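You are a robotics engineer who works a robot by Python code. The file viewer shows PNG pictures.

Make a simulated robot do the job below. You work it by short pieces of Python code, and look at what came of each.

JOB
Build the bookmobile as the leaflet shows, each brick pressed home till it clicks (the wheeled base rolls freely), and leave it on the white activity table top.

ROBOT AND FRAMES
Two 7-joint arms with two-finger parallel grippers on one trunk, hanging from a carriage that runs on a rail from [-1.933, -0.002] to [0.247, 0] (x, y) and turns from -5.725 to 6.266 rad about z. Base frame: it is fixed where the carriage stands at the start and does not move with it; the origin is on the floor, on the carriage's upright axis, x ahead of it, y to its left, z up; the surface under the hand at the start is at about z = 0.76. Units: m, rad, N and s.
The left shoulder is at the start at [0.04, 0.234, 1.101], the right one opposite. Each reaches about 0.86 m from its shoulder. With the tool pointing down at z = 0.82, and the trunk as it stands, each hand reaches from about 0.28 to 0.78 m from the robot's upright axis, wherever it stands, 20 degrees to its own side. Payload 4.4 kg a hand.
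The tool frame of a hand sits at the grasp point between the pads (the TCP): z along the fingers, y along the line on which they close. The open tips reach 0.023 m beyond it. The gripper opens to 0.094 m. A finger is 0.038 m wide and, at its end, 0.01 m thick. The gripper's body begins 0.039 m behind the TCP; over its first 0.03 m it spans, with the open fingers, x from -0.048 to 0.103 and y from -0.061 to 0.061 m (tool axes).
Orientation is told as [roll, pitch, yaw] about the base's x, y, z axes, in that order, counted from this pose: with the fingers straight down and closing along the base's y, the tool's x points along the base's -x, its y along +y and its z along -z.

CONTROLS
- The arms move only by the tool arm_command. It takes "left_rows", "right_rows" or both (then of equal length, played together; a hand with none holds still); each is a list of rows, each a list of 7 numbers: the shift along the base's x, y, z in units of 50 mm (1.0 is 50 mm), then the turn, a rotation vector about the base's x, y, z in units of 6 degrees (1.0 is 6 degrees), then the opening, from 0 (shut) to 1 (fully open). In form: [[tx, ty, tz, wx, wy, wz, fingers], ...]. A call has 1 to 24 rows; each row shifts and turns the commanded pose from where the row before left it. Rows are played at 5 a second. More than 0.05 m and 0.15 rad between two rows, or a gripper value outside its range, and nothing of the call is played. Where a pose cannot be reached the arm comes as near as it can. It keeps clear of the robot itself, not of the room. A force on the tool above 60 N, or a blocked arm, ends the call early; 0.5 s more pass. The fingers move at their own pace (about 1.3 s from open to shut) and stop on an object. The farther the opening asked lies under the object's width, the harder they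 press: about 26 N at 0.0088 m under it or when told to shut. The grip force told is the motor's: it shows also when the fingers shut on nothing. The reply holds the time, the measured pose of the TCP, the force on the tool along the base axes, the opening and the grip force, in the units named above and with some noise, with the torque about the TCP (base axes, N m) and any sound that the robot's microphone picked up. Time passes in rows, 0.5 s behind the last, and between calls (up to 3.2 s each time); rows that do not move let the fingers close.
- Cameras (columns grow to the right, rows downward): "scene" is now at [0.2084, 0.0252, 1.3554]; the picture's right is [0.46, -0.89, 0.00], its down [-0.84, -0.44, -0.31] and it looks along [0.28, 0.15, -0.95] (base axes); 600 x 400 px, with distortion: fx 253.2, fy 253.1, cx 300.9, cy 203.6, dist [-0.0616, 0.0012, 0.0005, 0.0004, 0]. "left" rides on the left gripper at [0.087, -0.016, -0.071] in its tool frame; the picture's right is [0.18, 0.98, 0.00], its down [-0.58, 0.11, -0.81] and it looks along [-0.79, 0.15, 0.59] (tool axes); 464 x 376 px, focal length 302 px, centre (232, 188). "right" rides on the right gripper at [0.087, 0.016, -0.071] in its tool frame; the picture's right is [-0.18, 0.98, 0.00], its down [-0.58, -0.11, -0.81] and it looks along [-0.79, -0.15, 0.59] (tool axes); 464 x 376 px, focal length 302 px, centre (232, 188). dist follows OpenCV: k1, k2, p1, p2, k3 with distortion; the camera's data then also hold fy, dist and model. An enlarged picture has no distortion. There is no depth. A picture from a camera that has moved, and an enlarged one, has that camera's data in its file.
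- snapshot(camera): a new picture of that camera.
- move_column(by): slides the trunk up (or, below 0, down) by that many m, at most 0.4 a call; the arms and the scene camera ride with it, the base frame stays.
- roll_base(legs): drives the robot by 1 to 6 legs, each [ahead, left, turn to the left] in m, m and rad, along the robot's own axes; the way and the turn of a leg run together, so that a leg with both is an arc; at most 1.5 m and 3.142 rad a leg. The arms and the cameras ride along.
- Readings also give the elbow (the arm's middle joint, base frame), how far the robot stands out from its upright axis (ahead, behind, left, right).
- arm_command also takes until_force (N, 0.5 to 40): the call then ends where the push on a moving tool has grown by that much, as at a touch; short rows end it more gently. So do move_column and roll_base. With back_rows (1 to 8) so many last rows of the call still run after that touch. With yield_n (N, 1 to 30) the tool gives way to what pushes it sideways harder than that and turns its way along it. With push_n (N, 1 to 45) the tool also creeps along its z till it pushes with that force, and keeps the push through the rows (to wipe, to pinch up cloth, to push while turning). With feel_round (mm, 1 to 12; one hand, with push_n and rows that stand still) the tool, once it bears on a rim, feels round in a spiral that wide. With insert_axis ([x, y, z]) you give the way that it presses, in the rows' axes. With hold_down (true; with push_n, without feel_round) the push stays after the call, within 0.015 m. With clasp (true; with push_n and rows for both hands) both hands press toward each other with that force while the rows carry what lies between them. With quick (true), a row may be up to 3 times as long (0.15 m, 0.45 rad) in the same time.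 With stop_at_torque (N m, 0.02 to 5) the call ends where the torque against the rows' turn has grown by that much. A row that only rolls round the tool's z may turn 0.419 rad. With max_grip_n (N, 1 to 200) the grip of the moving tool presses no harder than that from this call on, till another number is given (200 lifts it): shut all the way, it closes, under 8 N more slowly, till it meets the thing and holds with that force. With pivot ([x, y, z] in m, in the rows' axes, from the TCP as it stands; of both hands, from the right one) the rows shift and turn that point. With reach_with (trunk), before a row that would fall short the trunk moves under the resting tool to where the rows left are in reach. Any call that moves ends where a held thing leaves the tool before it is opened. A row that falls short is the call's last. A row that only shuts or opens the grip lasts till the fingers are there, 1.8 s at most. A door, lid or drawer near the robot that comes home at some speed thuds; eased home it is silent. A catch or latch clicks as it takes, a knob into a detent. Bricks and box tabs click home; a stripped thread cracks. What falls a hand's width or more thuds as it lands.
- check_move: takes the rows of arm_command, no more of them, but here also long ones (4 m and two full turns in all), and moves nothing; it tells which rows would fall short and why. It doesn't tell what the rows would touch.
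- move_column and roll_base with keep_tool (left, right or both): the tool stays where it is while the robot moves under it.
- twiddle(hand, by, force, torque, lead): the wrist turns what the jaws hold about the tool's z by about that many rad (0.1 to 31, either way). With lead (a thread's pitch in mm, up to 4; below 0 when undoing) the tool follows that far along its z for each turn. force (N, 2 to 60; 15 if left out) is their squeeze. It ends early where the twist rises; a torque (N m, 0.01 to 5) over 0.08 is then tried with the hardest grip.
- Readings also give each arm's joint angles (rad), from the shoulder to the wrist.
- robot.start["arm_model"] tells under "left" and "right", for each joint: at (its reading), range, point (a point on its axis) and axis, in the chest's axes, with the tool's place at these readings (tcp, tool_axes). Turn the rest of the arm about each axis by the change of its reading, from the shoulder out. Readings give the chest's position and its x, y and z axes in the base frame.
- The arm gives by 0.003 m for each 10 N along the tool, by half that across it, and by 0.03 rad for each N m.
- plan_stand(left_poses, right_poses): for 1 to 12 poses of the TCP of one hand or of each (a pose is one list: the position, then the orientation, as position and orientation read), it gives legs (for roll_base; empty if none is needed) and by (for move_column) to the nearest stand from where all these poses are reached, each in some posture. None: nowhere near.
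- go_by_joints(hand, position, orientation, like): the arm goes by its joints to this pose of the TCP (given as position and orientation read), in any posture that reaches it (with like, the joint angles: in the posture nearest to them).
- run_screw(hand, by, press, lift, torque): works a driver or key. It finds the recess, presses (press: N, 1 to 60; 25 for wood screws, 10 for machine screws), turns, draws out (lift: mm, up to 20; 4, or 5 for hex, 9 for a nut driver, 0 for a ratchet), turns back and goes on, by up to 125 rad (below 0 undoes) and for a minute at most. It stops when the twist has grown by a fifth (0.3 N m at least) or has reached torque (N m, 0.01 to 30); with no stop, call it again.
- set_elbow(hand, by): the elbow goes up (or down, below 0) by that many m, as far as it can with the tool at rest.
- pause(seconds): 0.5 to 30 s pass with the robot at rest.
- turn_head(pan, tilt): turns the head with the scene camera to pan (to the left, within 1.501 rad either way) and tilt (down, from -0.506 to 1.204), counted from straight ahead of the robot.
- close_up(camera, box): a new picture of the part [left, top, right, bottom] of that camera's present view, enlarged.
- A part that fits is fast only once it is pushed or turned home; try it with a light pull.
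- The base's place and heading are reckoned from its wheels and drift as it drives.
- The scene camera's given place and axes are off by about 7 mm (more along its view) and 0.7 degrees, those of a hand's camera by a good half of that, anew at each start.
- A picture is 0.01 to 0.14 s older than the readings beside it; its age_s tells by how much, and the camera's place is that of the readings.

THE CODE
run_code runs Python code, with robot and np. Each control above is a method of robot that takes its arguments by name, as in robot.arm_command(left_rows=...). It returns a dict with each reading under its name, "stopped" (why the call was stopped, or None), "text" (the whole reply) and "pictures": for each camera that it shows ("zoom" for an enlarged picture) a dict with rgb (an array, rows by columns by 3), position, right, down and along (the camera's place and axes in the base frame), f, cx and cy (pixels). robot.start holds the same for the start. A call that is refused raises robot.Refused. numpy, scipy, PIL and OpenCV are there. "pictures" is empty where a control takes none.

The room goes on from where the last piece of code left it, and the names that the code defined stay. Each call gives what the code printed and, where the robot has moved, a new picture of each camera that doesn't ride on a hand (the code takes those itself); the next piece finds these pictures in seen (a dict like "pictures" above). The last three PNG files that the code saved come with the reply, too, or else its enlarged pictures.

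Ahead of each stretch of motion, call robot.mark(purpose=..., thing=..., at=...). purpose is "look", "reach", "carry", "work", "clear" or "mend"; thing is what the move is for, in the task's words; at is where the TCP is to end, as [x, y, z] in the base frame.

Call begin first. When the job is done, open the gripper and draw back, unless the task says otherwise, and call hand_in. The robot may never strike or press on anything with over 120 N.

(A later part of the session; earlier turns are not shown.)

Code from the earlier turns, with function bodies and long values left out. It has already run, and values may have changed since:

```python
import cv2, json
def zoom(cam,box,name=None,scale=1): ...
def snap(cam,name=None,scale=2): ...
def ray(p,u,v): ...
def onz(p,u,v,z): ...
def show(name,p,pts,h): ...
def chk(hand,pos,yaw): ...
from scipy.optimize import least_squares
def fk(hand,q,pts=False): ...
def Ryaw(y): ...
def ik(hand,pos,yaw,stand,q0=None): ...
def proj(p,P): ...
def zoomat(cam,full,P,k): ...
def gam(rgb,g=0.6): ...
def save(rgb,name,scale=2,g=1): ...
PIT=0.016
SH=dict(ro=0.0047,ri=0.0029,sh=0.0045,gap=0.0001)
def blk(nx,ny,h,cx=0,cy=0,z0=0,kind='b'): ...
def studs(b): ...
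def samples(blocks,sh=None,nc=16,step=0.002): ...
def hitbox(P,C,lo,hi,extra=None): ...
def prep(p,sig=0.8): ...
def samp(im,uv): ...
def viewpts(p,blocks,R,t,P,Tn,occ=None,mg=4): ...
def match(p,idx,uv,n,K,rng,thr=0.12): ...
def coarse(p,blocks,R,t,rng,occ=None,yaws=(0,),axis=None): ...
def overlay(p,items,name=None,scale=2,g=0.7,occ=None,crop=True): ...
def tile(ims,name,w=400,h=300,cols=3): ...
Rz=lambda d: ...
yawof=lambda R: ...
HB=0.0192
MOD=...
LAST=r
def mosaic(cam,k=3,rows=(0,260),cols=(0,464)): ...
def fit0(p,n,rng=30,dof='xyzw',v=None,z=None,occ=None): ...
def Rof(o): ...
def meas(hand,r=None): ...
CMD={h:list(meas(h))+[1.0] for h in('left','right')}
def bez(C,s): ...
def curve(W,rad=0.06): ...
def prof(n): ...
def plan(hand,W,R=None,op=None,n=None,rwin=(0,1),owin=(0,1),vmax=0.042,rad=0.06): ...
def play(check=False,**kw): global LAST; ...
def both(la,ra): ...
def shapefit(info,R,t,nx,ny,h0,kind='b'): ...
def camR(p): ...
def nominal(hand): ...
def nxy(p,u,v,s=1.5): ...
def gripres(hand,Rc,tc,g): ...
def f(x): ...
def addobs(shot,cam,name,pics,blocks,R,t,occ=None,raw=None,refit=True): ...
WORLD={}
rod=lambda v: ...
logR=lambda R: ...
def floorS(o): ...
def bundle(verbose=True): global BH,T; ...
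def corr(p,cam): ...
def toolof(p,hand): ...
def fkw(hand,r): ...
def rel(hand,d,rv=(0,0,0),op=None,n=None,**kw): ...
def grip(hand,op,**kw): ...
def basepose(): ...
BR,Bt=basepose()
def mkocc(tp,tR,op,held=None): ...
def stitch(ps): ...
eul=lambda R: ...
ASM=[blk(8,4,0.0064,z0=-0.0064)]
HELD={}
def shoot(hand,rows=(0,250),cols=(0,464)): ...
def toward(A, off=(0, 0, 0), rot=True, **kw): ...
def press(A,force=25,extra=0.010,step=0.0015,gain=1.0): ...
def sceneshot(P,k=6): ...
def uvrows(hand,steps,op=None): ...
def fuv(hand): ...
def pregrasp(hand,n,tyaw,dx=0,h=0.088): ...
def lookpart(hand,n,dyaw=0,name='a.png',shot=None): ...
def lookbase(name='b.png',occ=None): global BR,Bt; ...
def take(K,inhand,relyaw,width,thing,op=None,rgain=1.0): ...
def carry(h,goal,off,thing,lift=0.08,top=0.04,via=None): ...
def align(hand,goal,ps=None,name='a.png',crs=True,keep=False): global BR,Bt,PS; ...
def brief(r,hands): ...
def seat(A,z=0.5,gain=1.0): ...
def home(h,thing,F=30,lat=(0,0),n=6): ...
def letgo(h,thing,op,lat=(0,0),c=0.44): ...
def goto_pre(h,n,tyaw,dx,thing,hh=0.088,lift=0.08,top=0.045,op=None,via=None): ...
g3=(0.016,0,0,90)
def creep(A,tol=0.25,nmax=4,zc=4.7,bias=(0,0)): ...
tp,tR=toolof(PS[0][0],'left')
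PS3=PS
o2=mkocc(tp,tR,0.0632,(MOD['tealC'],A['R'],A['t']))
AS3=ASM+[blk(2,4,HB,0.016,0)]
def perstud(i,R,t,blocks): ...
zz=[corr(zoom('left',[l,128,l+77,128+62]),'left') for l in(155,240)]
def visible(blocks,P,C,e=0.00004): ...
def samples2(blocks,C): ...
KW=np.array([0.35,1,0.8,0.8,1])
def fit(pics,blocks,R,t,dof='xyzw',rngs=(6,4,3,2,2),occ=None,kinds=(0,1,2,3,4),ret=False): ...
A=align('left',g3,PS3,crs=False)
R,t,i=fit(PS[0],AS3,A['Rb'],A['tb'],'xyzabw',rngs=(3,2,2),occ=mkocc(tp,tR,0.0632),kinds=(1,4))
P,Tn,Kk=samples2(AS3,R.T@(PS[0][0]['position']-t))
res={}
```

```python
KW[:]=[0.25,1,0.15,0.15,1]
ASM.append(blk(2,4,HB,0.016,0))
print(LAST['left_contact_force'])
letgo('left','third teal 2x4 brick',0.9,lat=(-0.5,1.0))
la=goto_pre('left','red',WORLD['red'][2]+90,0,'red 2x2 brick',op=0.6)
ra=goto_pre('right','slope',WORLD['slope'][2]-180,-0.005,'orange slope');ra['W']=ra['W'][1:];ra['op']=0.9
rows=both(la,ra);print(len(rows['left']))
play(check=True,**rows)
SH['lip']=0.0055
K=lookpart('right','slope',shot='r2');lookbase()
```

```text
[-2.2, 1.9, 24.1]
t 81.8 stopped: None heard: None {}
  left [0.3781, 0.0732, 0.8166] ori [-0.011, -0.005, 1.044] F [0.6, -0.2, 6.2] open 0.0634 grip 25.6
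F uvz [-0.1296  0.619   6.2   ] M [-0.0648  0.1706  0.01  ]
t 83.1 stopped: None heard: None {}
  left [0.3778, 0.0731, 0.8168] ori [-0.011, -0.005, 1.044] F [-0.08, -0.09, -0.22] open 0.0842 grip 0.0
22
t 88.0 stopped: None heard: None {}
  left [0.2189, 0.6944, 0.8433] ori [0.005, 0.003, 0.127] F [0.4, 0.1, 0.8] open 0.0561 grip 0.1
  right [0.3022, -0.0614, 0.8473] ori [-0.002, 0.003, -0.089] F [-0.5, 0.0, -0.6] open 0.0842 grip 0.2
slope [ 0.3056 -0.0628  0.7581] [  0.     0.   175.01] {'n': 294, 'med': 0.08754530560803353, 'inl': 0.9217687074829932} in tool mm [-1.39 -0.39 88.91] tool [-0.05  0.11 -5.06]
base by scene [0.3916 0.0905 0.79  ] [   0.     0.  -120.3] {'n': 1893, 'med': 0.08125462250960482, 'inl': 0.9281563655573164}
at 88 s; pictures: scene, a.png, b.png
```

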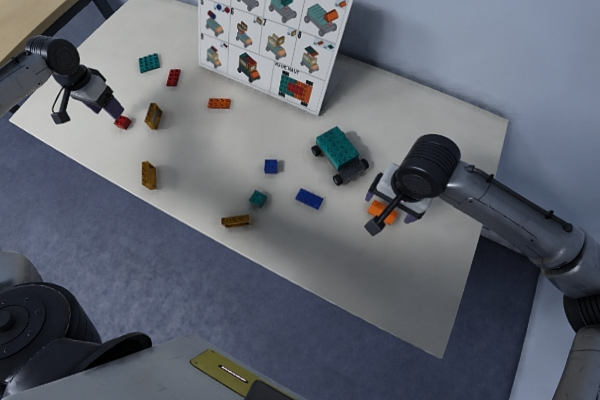

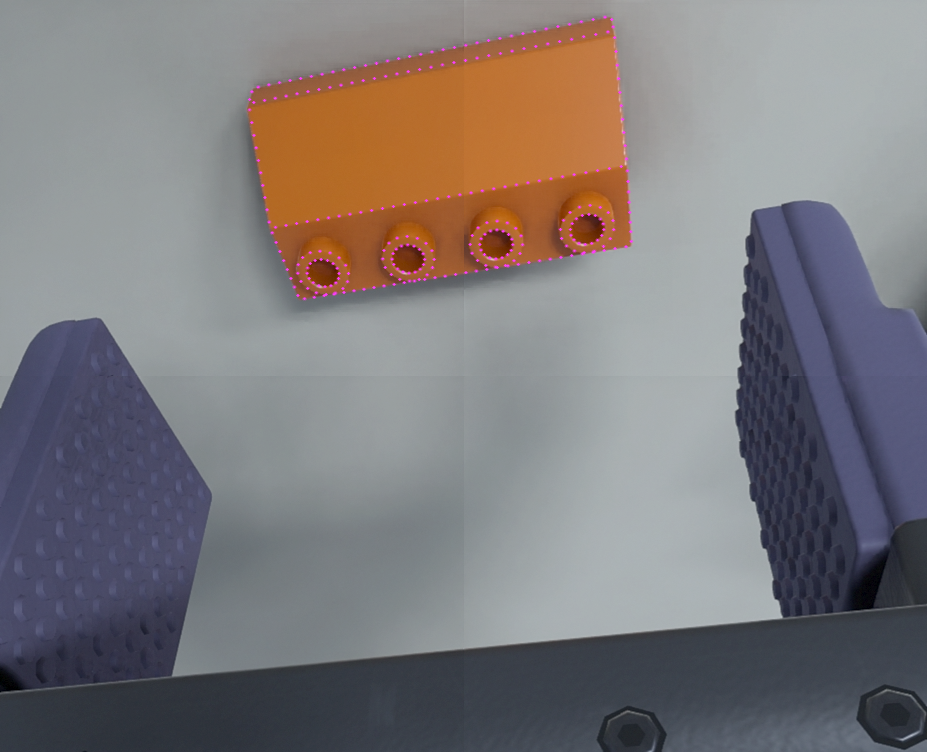

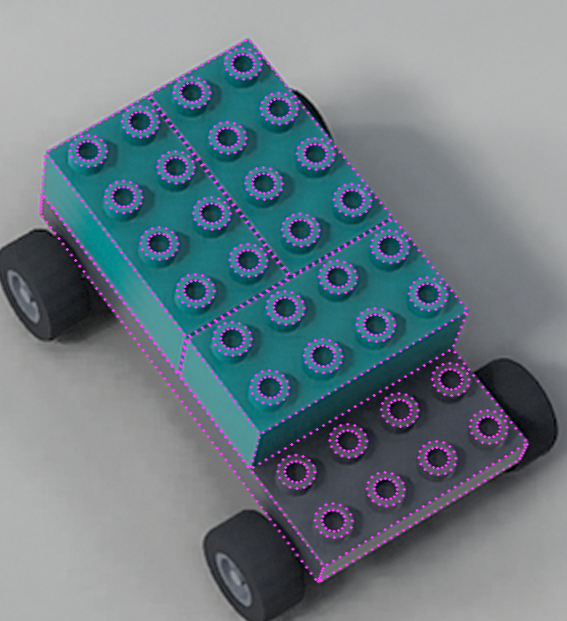

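```python
SH['lip']=0.0058
take(K,(-5,0,30.2),180,0.064,'orange slope')
g4=(0.048,0,0,0)
play(check=True,right=plan('right',**carry('right',g4,(3,0,28),'orange slope',lift=0.085,top=0.03)))
print(LAST['right_joint angles'])
A=align('right',g4)
```

```text
t 89.2 stopped: None heard: None {}
  right [0.3004, -0.0633, 0.7895] ori [0.004, -0.004, -0.089] F [0.1, 0.4, 0.2] open 0.0842 grip 0.1
t 90.5 stopped: None heard: None {}
  right [0.3005, -0.0634, 0.7892] ori [0.004, -0.004, -0.089] F [-0.01, 0.05, 0.06] open 0.0626 grip 25.9
t 93.9 stopped: None heard: None {}
  right [0.3595, 0.0424, 0.8472] ori [-0.007, 0.001, 1.044] F [0.1, -0.7, -0.1] open 0.0626 grip 25.5
[1.395, 0.175, -1.583, 1.499, 1.396, -1.518, 0.297]
base [0.39   0.0916 0.7897] [   0.     -0.18 -120.5 ] n 413 med 0.11 inl 0.95
held in tool mm [-3.79 -0.29 30.39] [  0.46   0.15 179.65] n 273 med 0.15 inl 0.94
== part off goal (u,v,z) mm [ 4.41  0.7  26.48] deg [ 0.76  0.4  -0.05]
at 94 s; pictures: scene, a.png
```

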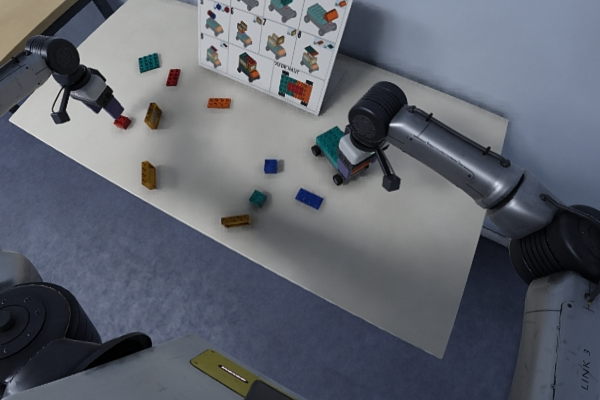

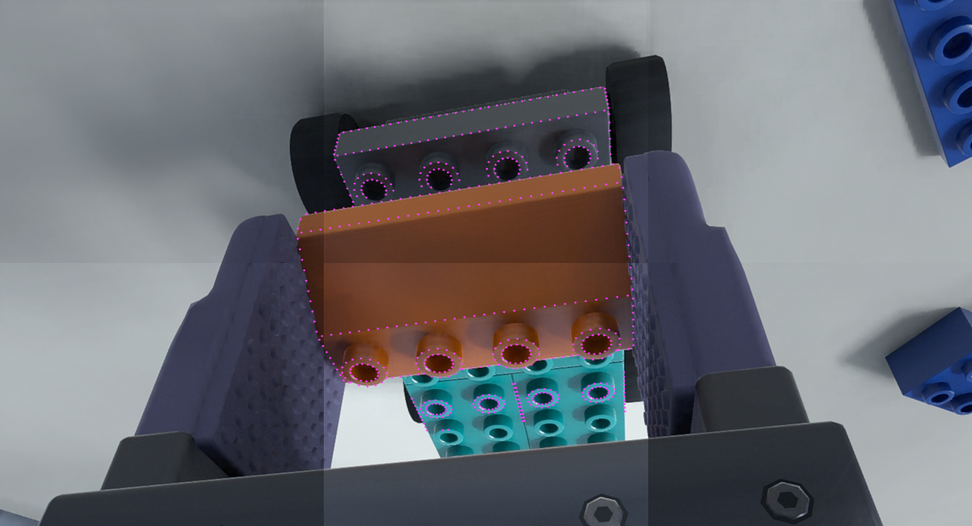

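```python
def mkocc(tp,tR,op,held=None):
    def occ(W,C):
        P=(W-tp)@tR;c=tR.T@(C-tp);o=np.zeros(len(P),bool);h=op/2+0.0009
        for s in(-1,1):
            for (xw,th,z0,z1) in((0.0195,0.0105,0.0,0.0238),(0.02,0.017,-0.04,0.006),(0.024,0.018,-0.06,-0.028)):
                ys=sorted((s*h,s*(h+th)));o|=hitbox(P,c,np.array([-xw,ys[0],z0]),np.array([xw,ys[1],z1]))
        o|=hitbox(P,c,np.array([-0.026,-0.047,-0.2]),np.array([0.0257,0.047,-0.0385]))
        if held is not None:
            b,R,t=held;b=b[0];P=(W-t)@R;c=R.T@(C-t);e=np.array([b['nx']*0.008+0.0005,b['ny']*0.008+0.0005,0])
            o|=hitbox(P,c,-e+[0,0,-0.0005],e+[0,0,b['h']+0.0005]);e=e-[0.0035,0.0035,0];o|=hitbox(P,c,-e,e+[0,0,b['h']+0.0048])
        return o
    return occ
play(right=toward(A,(0.0018,0,0.014),n=3,rot=0.75));fuv('right')
A=align('right',g4,crs=False)
```

```text
t 94.8 stopped: None heard: None {}
  right [0.3625, 0.0456, 0.8339] ori [0.008, 0.005, 1.044] F [0.4, 0.6, 0.1] open 0.0626 grip 26.0
F uvz [-0.72    0.0401  0.1   ] M [ 0.0015 -0.0223  0.    ]
base [0.3907 0.0922 0.7907] [   0.      0.06 -120.32] n 507 med 0.14 inl 0.93
held in tool mm [-3.82 -0.22 30.4 ] [  0.14   0.19 179.98] n 268 med 0.14 inl 0.96
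== part off goal (u,v,z) mm [ 1.97  0.08 14.69] deg [-0.33 -0.14  0.19]
at 95 s; pictures: scene, a.png
```

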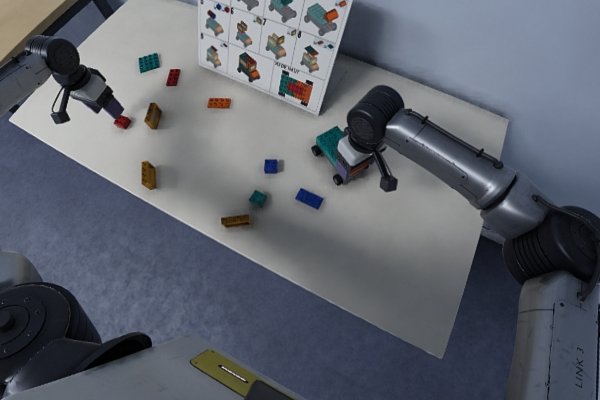

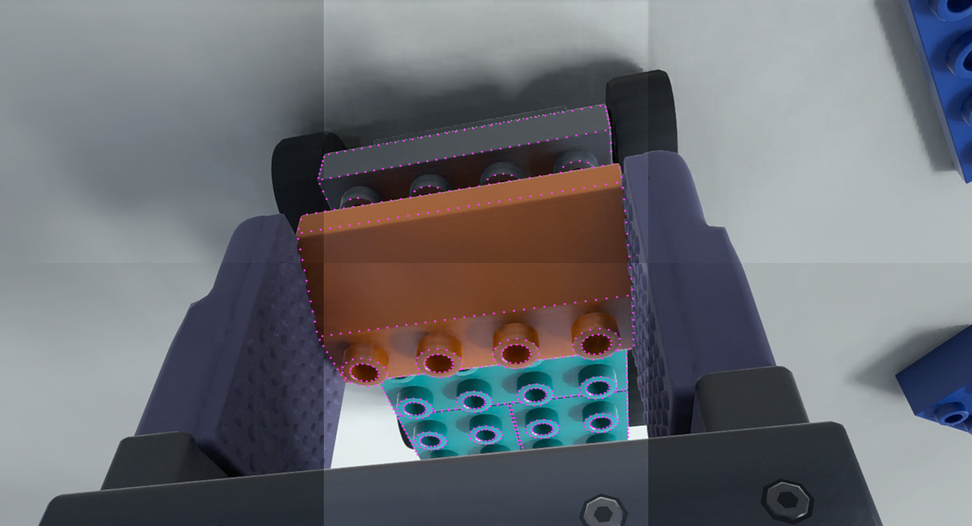

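```python
play(right=toward(A,(-0.0001,0,0.0062),n=2,rot=(0,0,0.7)));fuv('right')
A=align('right',g4,crs=False)
```

```text
t 95.7 stopped: None heard: None {}
  right [0.3639, 0.0477, 0.8269] ori [0.007, 0.005, 1.042] F [-0.1, 0.0, 0.4] open 0.0626 grip 25.9
F uvz [ 0.0505 -0.0863  0.4   ] M [0.   0.   0.02]
base [0.3905 0.0918 0.7904] [  -0.      0.01 -120.35] n 470 med 0.15 inl 0.93
held in tool mm [-3.71 -0.16 30.35] [  -0.08   -0.   -179.76] n 271 med 0.12 inl 0.95
== part off goal (u,v,z) mm [0.41 1.2  5.99] deg [-0.44 -0.17  0.37]
at 96 s; pictures: scene, a.png
```

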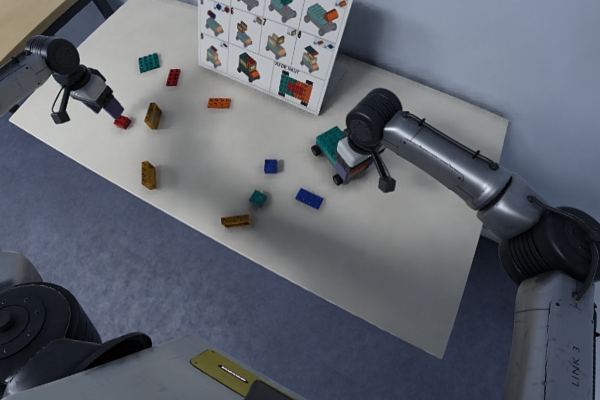

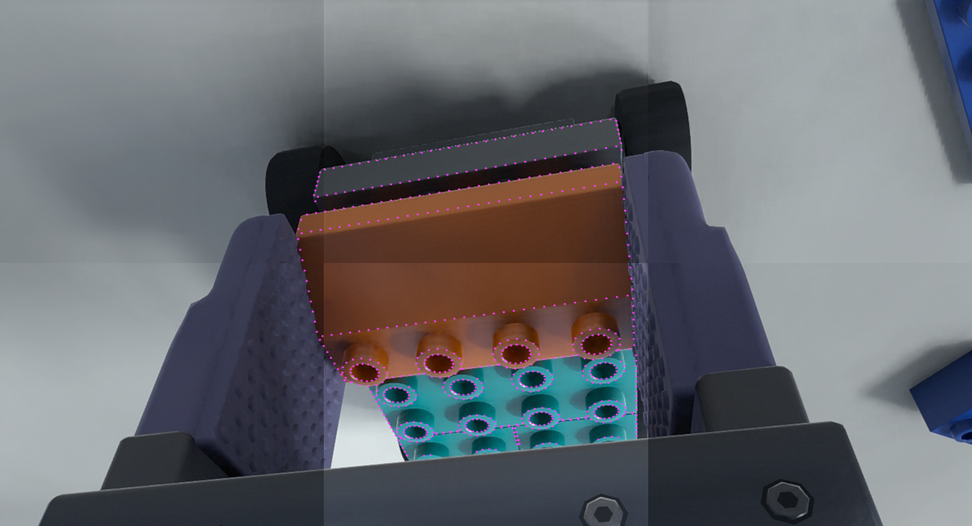

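```python
play(right=uvrows('right',[(-0.7,-1.15,-0.5),(-0.45,0,-1.4),(-0.3,0,-1.6),(0,0,-1.6)]));fuv('right')
A=align('right',g4,crs=False)
```

```text
t 96.6 stopped: None heard: None {}
  right [0.3637, 0.0501, 0.8237] ori [0.008, 0.001, 1.043] F [0.7, 0.4, 6.7] open 0.0626 grip 25.8
F uvz [-0.6989  0.402   6.7   ] M [-0.0743  0.1071 -0.01  ]
base [0.3912 0.0954 0.79  ] [  -0.13    0.2  -121.02] n 462 med 0.16 inl 0.95
held in tool mm [-3.79 -0.18 30.39] [  -0.05    0.12 -179.7 ] n 271 med 0.12 inl 0.94
== part off goal (u,v,z) mm [0.53 0.8  4.2 ] deg [-0.4  -0.08  1.1 ]
at 97 s; pictures: scene, a.png
```

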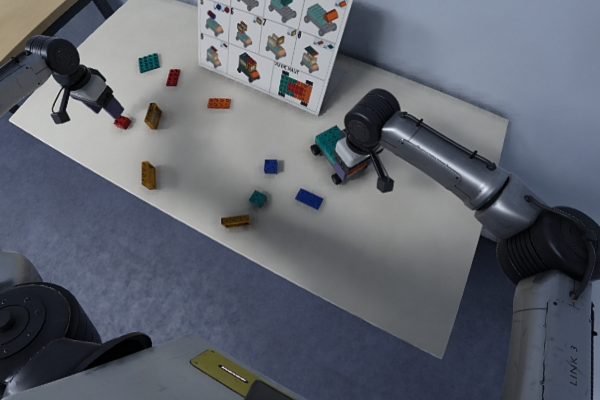

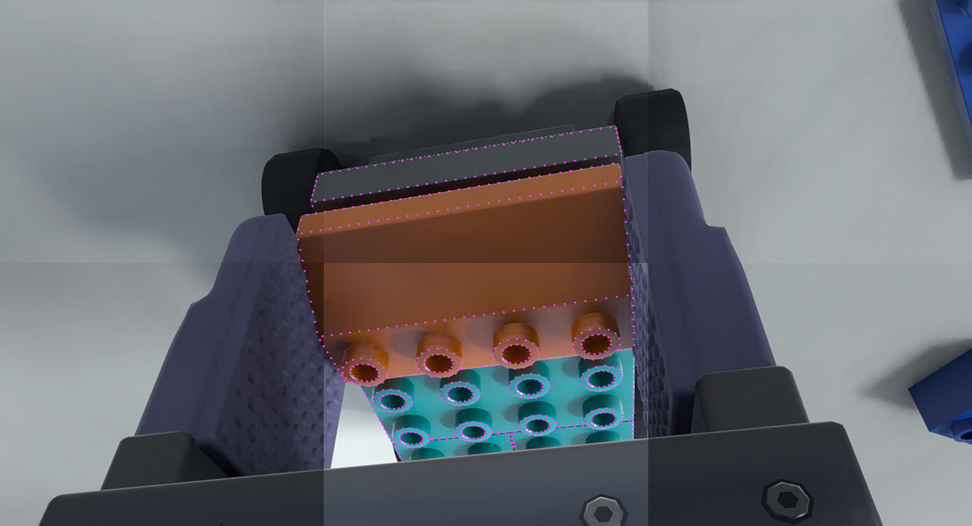

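```python
robot.mark(purpose='mend',thing='orange slope',at=[0.364,0.05,0.82])
rows=uvrows('right',[(0,0,3),(0,0,2.5),(-0.1,-0.6,0)]);rows[2,5]=-0.95/6
play(right=rows);fuv('right')
A=align('right',g4,crs=False)
```

```text
t 97.5 stopped: None heard: None {}
  right [0.3649, 0.0512, 0.8267] ori [0.006, 0.004, 1.025] F [0.8, -0.5, 0.1] open 0.0626 grip 25.9
F uvz [0.0162 0.9433 0.1   ] M [-0.0257 -0.0155 -0.02  ]
base [0.3914 0.0961 0.7895] [  -0.02   -0.1  -121.54] n 473 med 0.14 inl 0.93
held in tool mm [-3.82 -0.2  30.41] [   0.01    0.14 -179.76] n 271 med 0.14 inl 0.95
== part off goal (u,v,z) mm [0.3  0.61 6.29] deg [-0.41 -0.02  0.46]
at 98 s; pictures: scene, a.png
```

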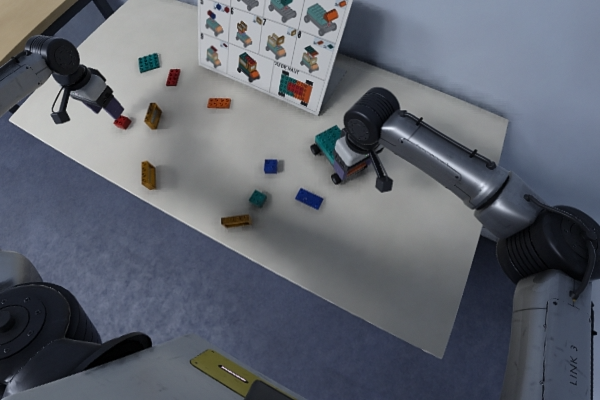

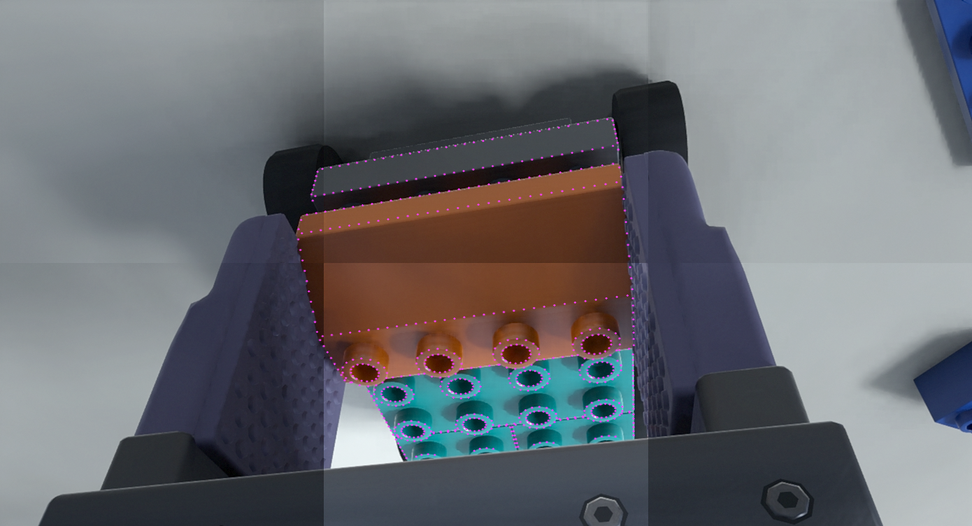

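```python
rows=uvrows('right',[(-0.1,0,-1.4),(0,0,-1.3)]);rows[0,5]=-0.25/6
play(right=rows);fuv('right')
A=align('right',g4,crs=False,name=None)
assert A['e'][2]<0.0048 and abs(A['e'][0])<0.0013
grip('right',0.76)
play(right=uvrows('right',[(1.6,-0.3,0),(1.6,-0.3,0)]))
n,Rh,th=HELD['right'];HELD['right']=(n,Rh,th+[-0.0032,-0.0005,0.001])
A=align('right',g4)
```

```text
t 98.2 stopped: None heard: None {}
  right [0.3622, 0.0508, 0.8245] ori [0.006, 0.004, 1.025] F [-0.7, 0.6, 1.3] open 0.0626 grip 26.4
F uvz [-0.1452 -0.9104  1.3   ] M [0.0223 0.0019 0.04  ]
base [0.3912 0.0954 0.7901] [  -0.13    0.19 -121.47] n 463 med 0.15 inl 0.94
held in tool mm [-3.82 -0.19 30.4 ] [  -0.02    0.17 -179.73] n 269 med 0.13 inl 0.94
== part off goal (u,v,z) mm [1.   0.3  4.34] deg [-0.36 -0.15  0.59]
t 99.2 stopped: None heard: None {}
  right [0.3624, 0.0509, 0.8244] ori [0.006, 0.004, 1.027] F [-0.12, -0.05, 0.4] open 0.0717 grip 0.1
t 100.0 stopped: None heard: None {}
  right [0.3602, 0.0492, 0.8247] ori [0.006, 0.004, 1.027] F [0.5, -0.2, 0.1] open 0.0717 grip 0.0
base [0.3917 0.0965 0.7916] [  -0.06    0.32 -121.48] n 452 med 0.15 inl 0.94
held in tool mm [-7.62 -1.49 30.67] [  0.5    1.09 179.7 ] n 272 med 0.14 inl 0.94
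== part off goal (u,v,z) mm [0.88 0.43 4.06] deg [0.18 0.75 0.05]
at 100 s; pictures: scene, a.png
```

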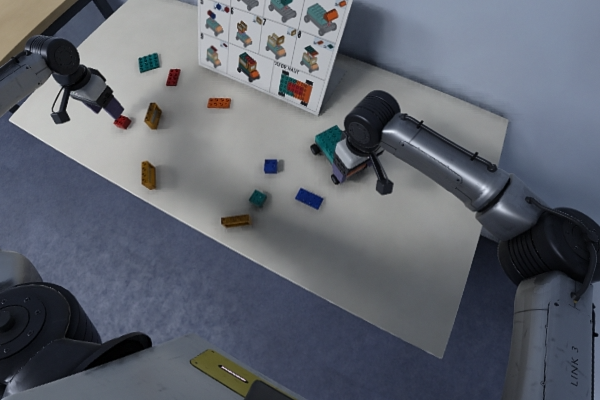

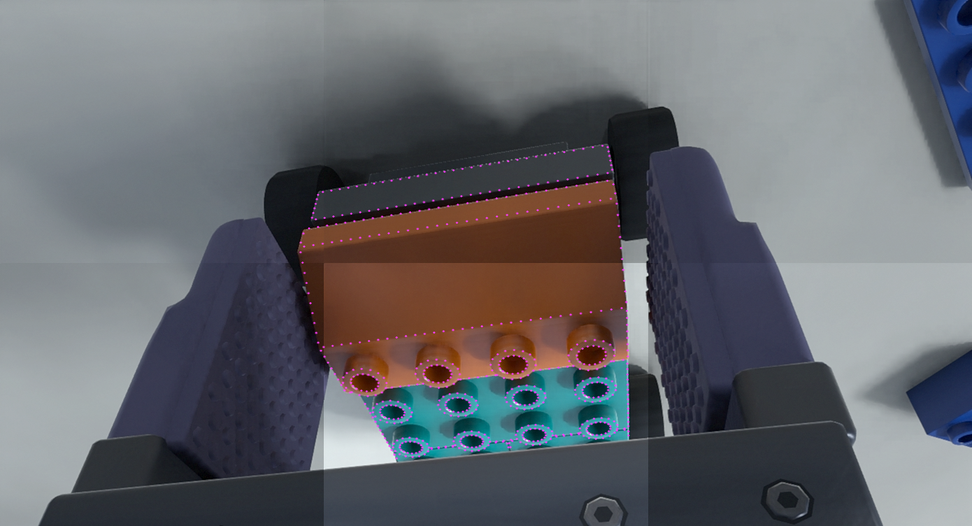

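```python
play(right=uvrows('right',[(-0.4,0.85,0)]))
grip('right',0)
play(right=uvrows('right',[(0,0,1.8),(-0.9,0,0)]));fuv('right')
n,Rh,th=HELD['right'];HELD['right']=(n,Rh,np.array([-7.2,-0.2,30.6])*1e-3)
A=align('right',g4)
```

```text
t 100.5 stopped: None heard: None {}
  right [0.3615, 0.0467, 0.8249] ori [0.006, 0.004, 1.025] F [-0.3, 1.0, -0.1] open 0.0717 grip 0.1
t 101.7 stopped: None heard: None {}
  right [0.3614, 0.0469, 0.825] ori [0.006, 0.004, 1.025] F [0.14, -0.19, -0.1] open 0.0623 grip 26.0
t 102.3 stopped: None heard: None {}
  right [0.3639, 0.0471, 0.827] ori [0.006, 0.004, 1.025] F [1.4, -0.2, 0.0] open 0.0623 grip 26.4
F uvz [-0.5605  1.2984  0.    ] M [ 0.0052 -0.0085 -0.01  ]
base [0.3921 0.095  0.7908] [  -0.09    0.29 -121.62] n 455 med 0.15 inl 0.94
held in tool mm [-7.29 -0.13 30.6 ] [  -0.15    0.97 -179.74] n 267 med 0.13 inl 0.93
== part off goal (u,v,z) mm [1.19 1.65 5.13] deg [-0.48  0.58  0.55]
at 102 s; pictures: scene, a.png
```

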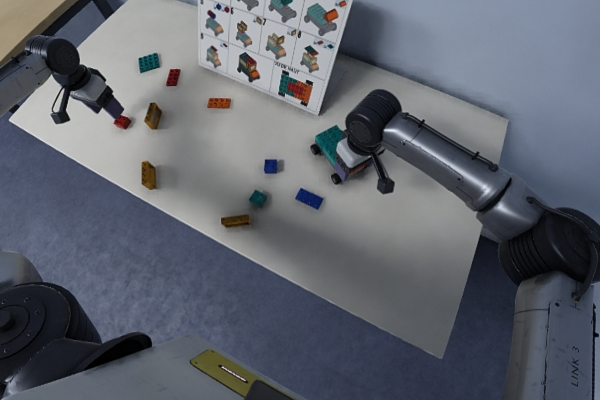

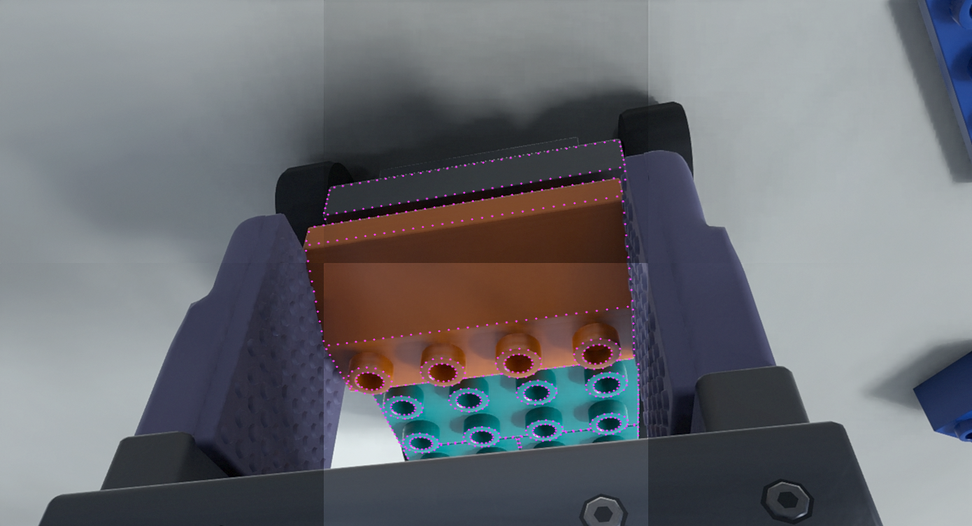

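```python
def uvrot(rows,i,deg):
    rows[i,3:6]=Rz(yawof(BR))@np.array(deg)/6;return rows
robot.mark(purpose='carry',thing='orange slope',at=[0.363,0.049,0.821])
play(right=uvrot(uvrows('right',[(-0.65,-0.85,0.4),(-0.65,-0.85,0)]),0,(0.2,-0.4,-0.3)));fuv('right')
A=align('right',g4,crs=False,keep=True)
```

```text
t 103.1 stopped: None heard: None {}
  right [0.3607, 0.0502, 0.8268] ori [0.003, 0.018, 1.016] F [0.0, 0.8, 0.2] open 0.0623 grip 26.5
F uvz [-0.6812 -0.4195  0.2   ] M [-0.002   0.0223 -0.01  ]
base [0.3911 0.096  0.7908] [  -0.07   -0.02 -121.57] n 434 med 0.15 inl 0.93
== part off goal (u,v,z) mm [-0.53 -0.83  4.94] deg [-0.31  0.09  0.06]
at 103 s; pictures: scene, a.png
```

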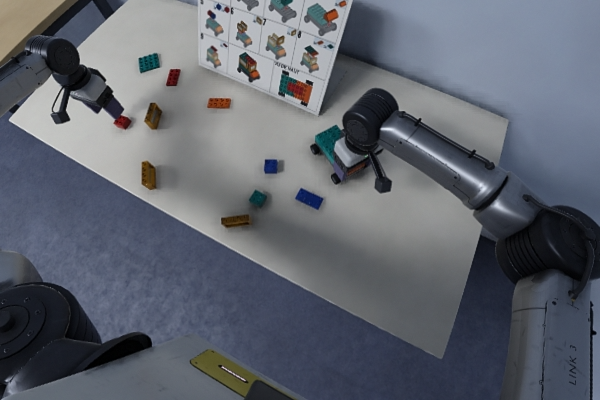

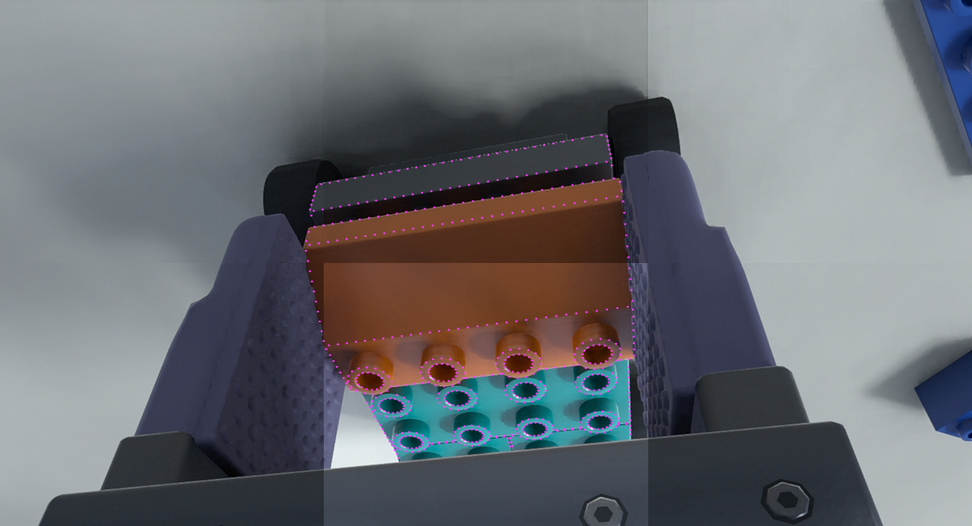

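```python
play(right=uvrows('right',[(0,0.3,-1.4),(0,0.3,-1.2),(0,0.4,-0.5),(0,0.4,-0.5)]));fuv('right')
A=align('right',g4,crs=False,keep=True)
```

```text
t 104.4 stopped: None heard: None {}
  right [0.3616, 0.051, 0.8248] ori [0.005, 0.014, 1.018] F [-0.7, 0.6, 4.4] open 0.0623 grip 26.3
F uvz [-0.1447 -0.9105  4.4   ] M [-0.0537  0.0492 -0.01  ]
base [0.3924 0.0961 0.7907] [  -0.13    0.16 -121.64] n 455 med 0.16 inl 0.94
== part off goal (u,v,z) mm [-0.19 -0.07  3.4 ] deg [-0.35  0.05  0.26]
at 104 s; pictures: scene, a.png
```

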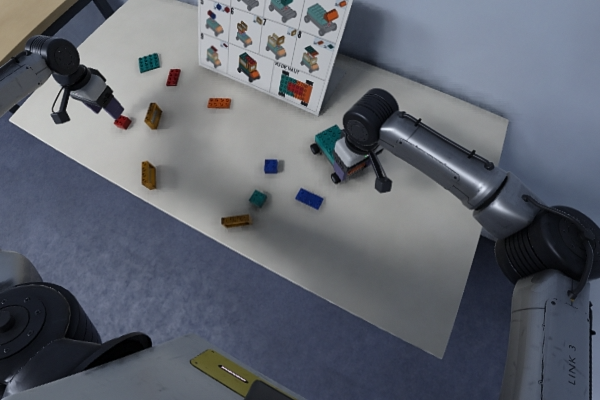

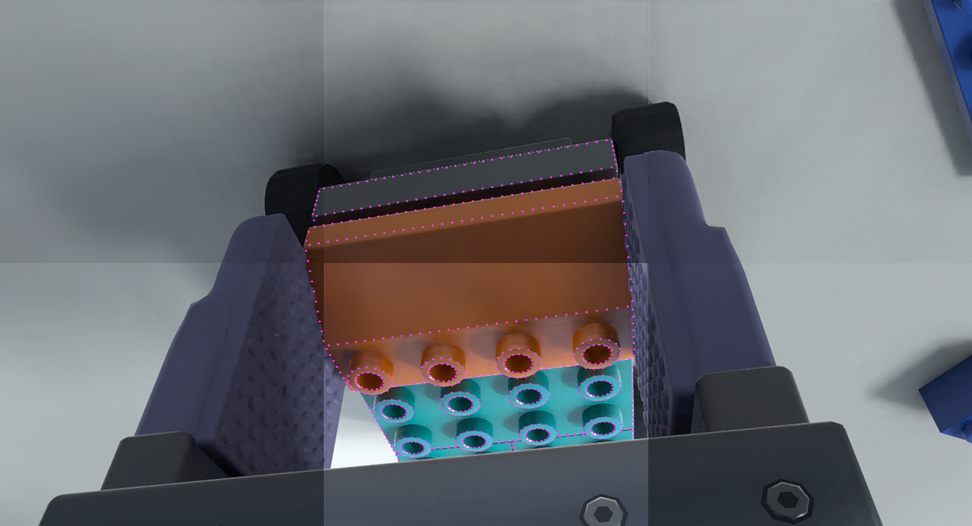

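```python
r=home('right','orange slope',28,(0,-0.8))
A=align('right',g4)
```

```text
t 105.8 stopped: None heard: click {}
  right [0.3638, 0.0542, 0.82] ori [0.005, 0.002, 1.017] F [-2.7, 1.36, 24.2] open 0.0623 grip 26.2
F uvz [ 0.2587 -3.0121 24.2   ] M [-0.0702  0.1329 -0.01  ]
base [0.393  0.0985 0.7896] [  -0.13   -0.15 -121.63] n 323 med 0.16 inl 0.92
held in tool mm [-7.43 -0.19 30.38] [   0.16    0.95 -179.95] n 238 med 0.13 inl 0.96
== part off goal (u,v,z) mm [-0.84  0.01 -0.41] deg [-0.04  1.03  0.02]
at 106 s; pictures: scene, a.png
```

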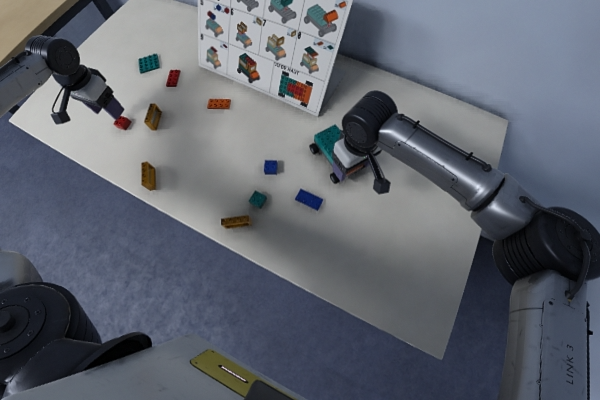

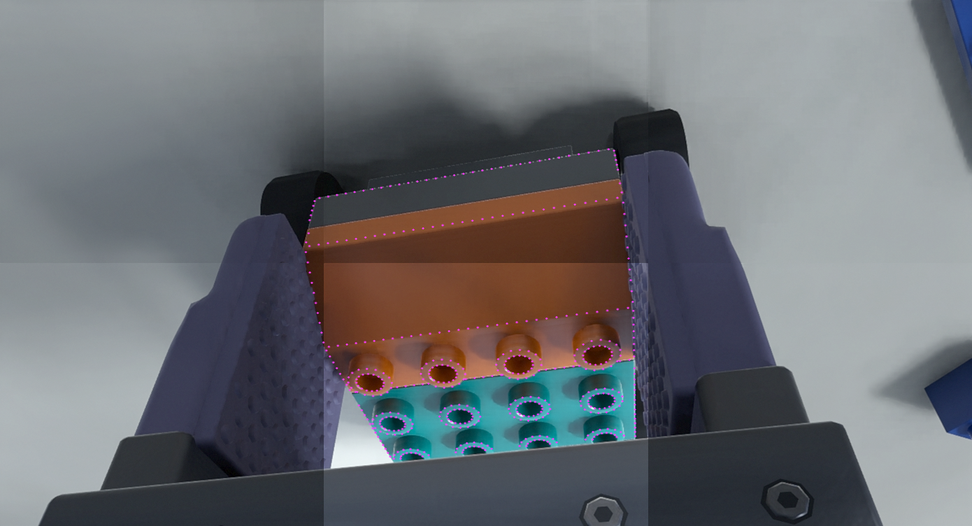

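```python
ASM.append(blk(2,4,HB,0.048,0,kind='s'))
letgo('right','orange slope',0.86,lat=(0,0.5))
p=CMD['right'][0]
robot.mark(purpose='clear',thing='orange slope',at=[0.22,-0.17,0.92])
play(check=True,right=plan('right',[p+[0,0,0.08],(0.22,-0.17,0.92)],R=Ryaw(36),rwin=(0.2,1)))
lookbase();K=lookpart('left','red',shot='l6')
```

```text
t 106.7 stopped: None heard: None {}
  right [0.3628, 0.0509, 0.8203] ori [0.004, 0.002, 1.019] F [-1.1, 1.3, 5.8] open 0.0623 grip 25.9
F uvz [-0.5301 -1.6183  5.8   ] M [-0.0479  0.2876 -0.02  ]
t 108.2 stopped: None heard: None {}
  right [0.3629, 0.051, 0.8205] ori [0.004, 0.004, 1.019] F [0.0, -0.15, -0.09] open 0.0806 grip 0.0
t 111.0 stopped: None heard: None {}
  right [0.2189, -0.1719, 0.9199] ori [0.001, 0.012, 0.625] F [0.3, -0.1, 0.0] open 0.0806 grip 0.1
base by scene [0.394  0.0963 0.79  ] [   0.      0.   -121.61] {'n': 1867, 'med': 0.06970835644021273, 'inl': 0.9303695768612747}
red [0.2213 0.6939 0.7589] [  0.     0.   -82.37] {'n': 265, 'med': 0.07562785319334826, 'inl': 0.9056603773584906} in tool mm [-2.87 -1.13 85.13] tool [0.21 0.19 7.14]
at 111 s; pictures: scene, b.png, a.png
```

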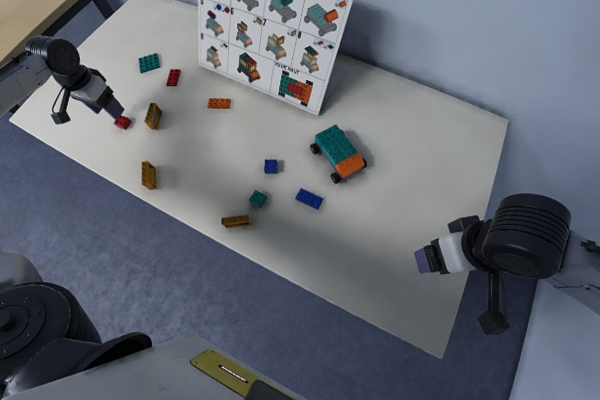

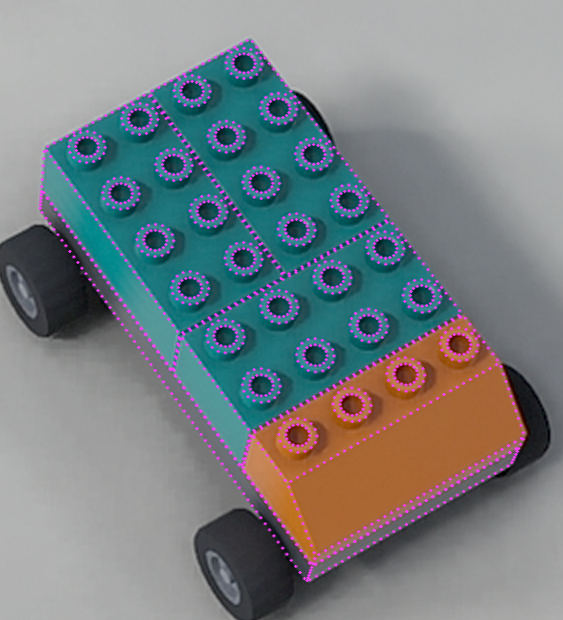

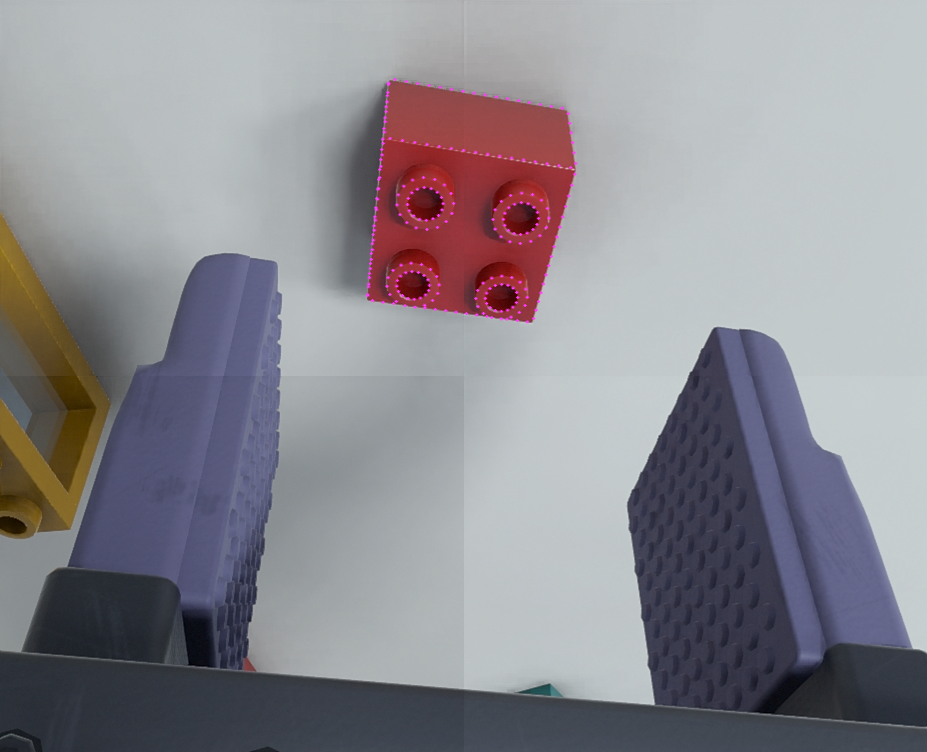

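```python
take(K,(0,0,30.5),-90,0.032,'red 2x2 brick',op=0.53)
g5=(-0.048,0,HB,0)
play(check=True,left=plan('left',**carry('left',g5,(0,0,22),'red 2x2 brick',lift=0.095)))
A=align('left',g5)
```

```text
t 112.3 stopped: None heard: None {}
  left [0.2218, 0.6947, 0.788] ori [0.003, 0.004, 0.134] F [-0.7, -0.1, -0.1] open 0.0503 grip 0.1
t 113.2 stopped: None heard: None {}
  left [0.2218, 0.6946, 0.7879] ori [0.003, 0.004, 0.134] F [0.16, 0.14, 0.12] open 0.0309 grip 25.4
t 117.8 stopped: None heard: None {}
  left [0.4187, 0.1365, 0.8604] ori [-0.008, -0.008, -0.551] F [0.3, -0.1, -0.1] open 0.0308 grip 26.4
base [0.3923 0.0952 0.7899] [  -0.17    0.05 -121.63] n 1102 med 0.11 inl 0.91
held in tool mm [-0.13  0.3  29.17] [  0.29  -0.22 -89.8 ] n 252 med 0.13 inl 0.97
== part off goal (u,v,z) mm [-0.8   1.89 21.97] deg [ 0.82 -0.74  0.25]
at 118 s; pictures: scene, a.png
```

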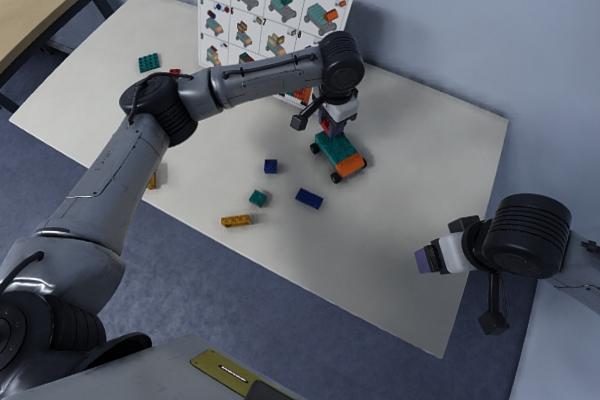

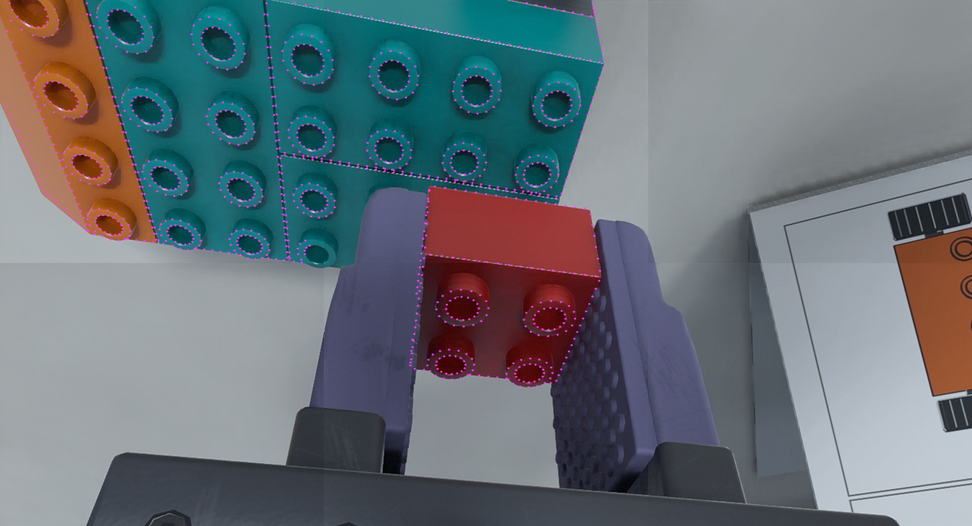

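```python
play(left=toward(A,(0,0,0.0075),n=3,rot=0.65));fuv('left')
A=align('left',g5,crs=False,keep=True)
```

```text
t 118.8 stopped: None heard: None {}
  left [0.416, 0.1364, 0.8468] ori [0.002, 0.008, -0.553] F [0.2, 0.6, 0.1] open 0.0308 grip 26.4
F uvz [-0.6158 -0.1444  0.1   ] M [-0.0138  0.0033  0.01  ]
base [0.3902 0.0969 0.7906] [  -0.04    0.06 -121.62] n 1019 med 0.11 inl 0.93
== part off goal (u,v,z) mm [ 0.57 -0.3   7.74] deg [-0.1  -0.23  0.28]
at 119 s; pictures: scene, a.png
```

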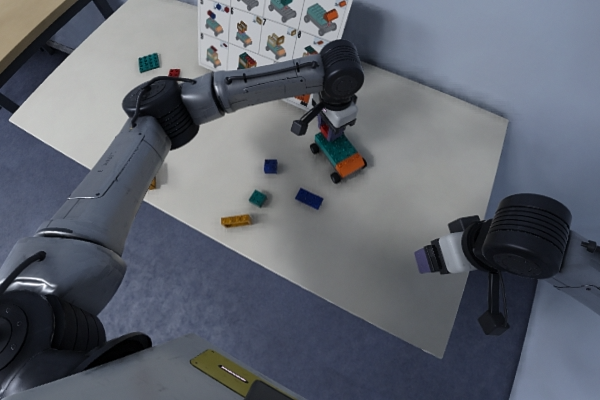

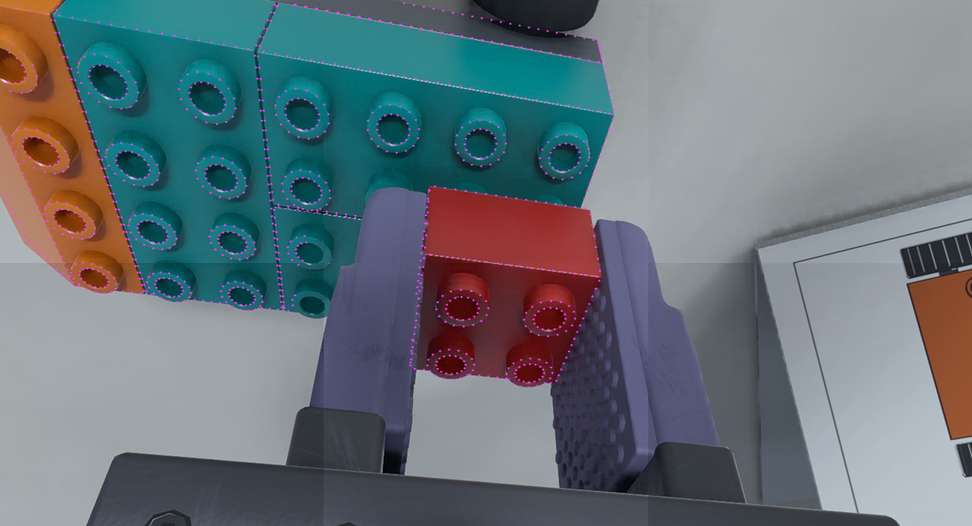

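```python
def seat(A,z=1.5,gain=0.9,bias=(0,0)):
    h=A['hand'];e=A['e']*1e3-np.r_[bias,0];d1=max(0.3,(e[2]-5)*0.6);D=e[2]-z-d1
    r=play(**{h:uvrows(h,[(-gain*e[0],-gain*e[1],-d1),(0,0,-D/2),(0,0,-D/2)])});fuv(h);return r
seat(A);A=align('left',g5,crs=False,keep=True)
```

```text
t 119.7 stopped: None heard: None {}
  left [0.4166, 0.137, 0.842] ori [0.002, 0.008, -0.553] F [-0.1, -0.5, -0.2] open 0.0308 grip 25.6
F uvz [ 0.4782  0.177  -0.2   ] M [ 0.0255  0.0157 -0.01  ]
base [0.3928 0.0962 0.7908] [  -0.06    0.07 -121.62] n 1018 med 0.11 inl 0.93
== part off goal (u,v,z) mm [-0.34 -0.54  4.19] deg [-0.07 -0.18  0.29]
at 120 s; pictures: scene, a.png
```

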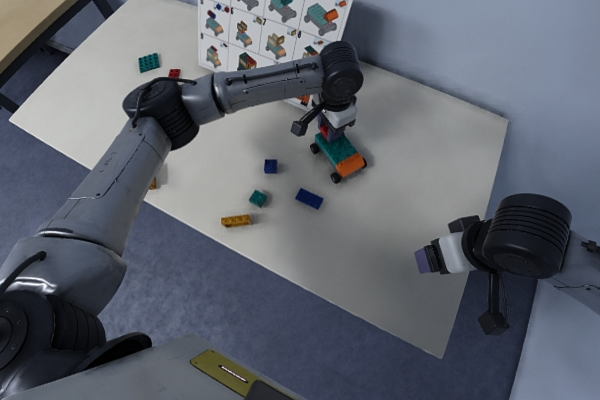

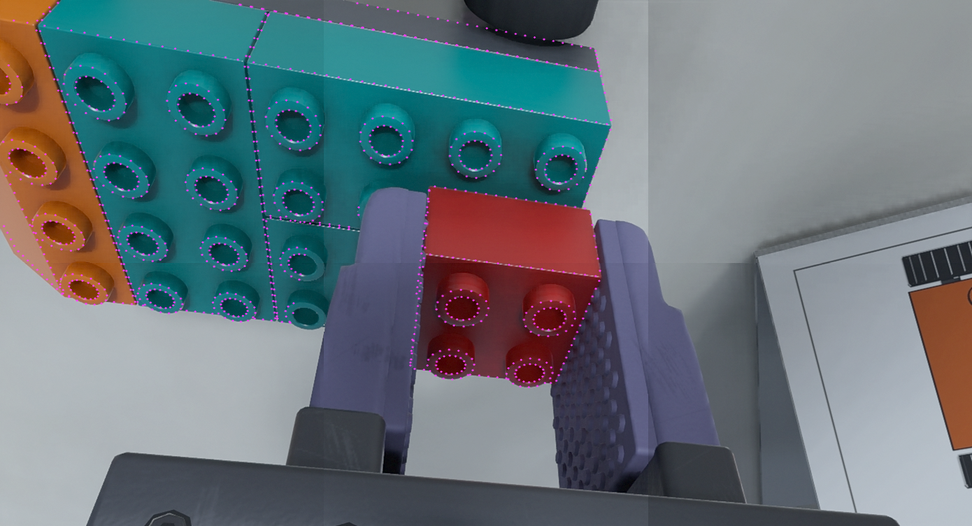

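```python
play(left=uvrows('left',[(0.2,0.35,-0.5),(0.1,0.3,-0.6),(0,0.3,-0.6)]));fuv('left')
A=align('left',g5,crs=False,keep=True)
```

```text
t 120.3 stopped: None heard: None {}
  left [0.4177, 0.1366, 0.8413] ori [0.002, 0.008, -0.553] F [-0.6, -0.2, 0.8] open 0.0308 grip 25.5
F uvz [ 0.4849 -0.4061  0.8   ] M [-0.0328  0.0151  0.03  ]
base [0.3921 0.0948 0.79  ] [  -0.17    0.11 -121.63] n 1008 med 0.12 inl 0.93
== part off goal (u,v,z) mm [-0.06  0.4   3.13] deg [-0.06 -0.18  0.14]
at 120 s; pictures: scene, a.png
```

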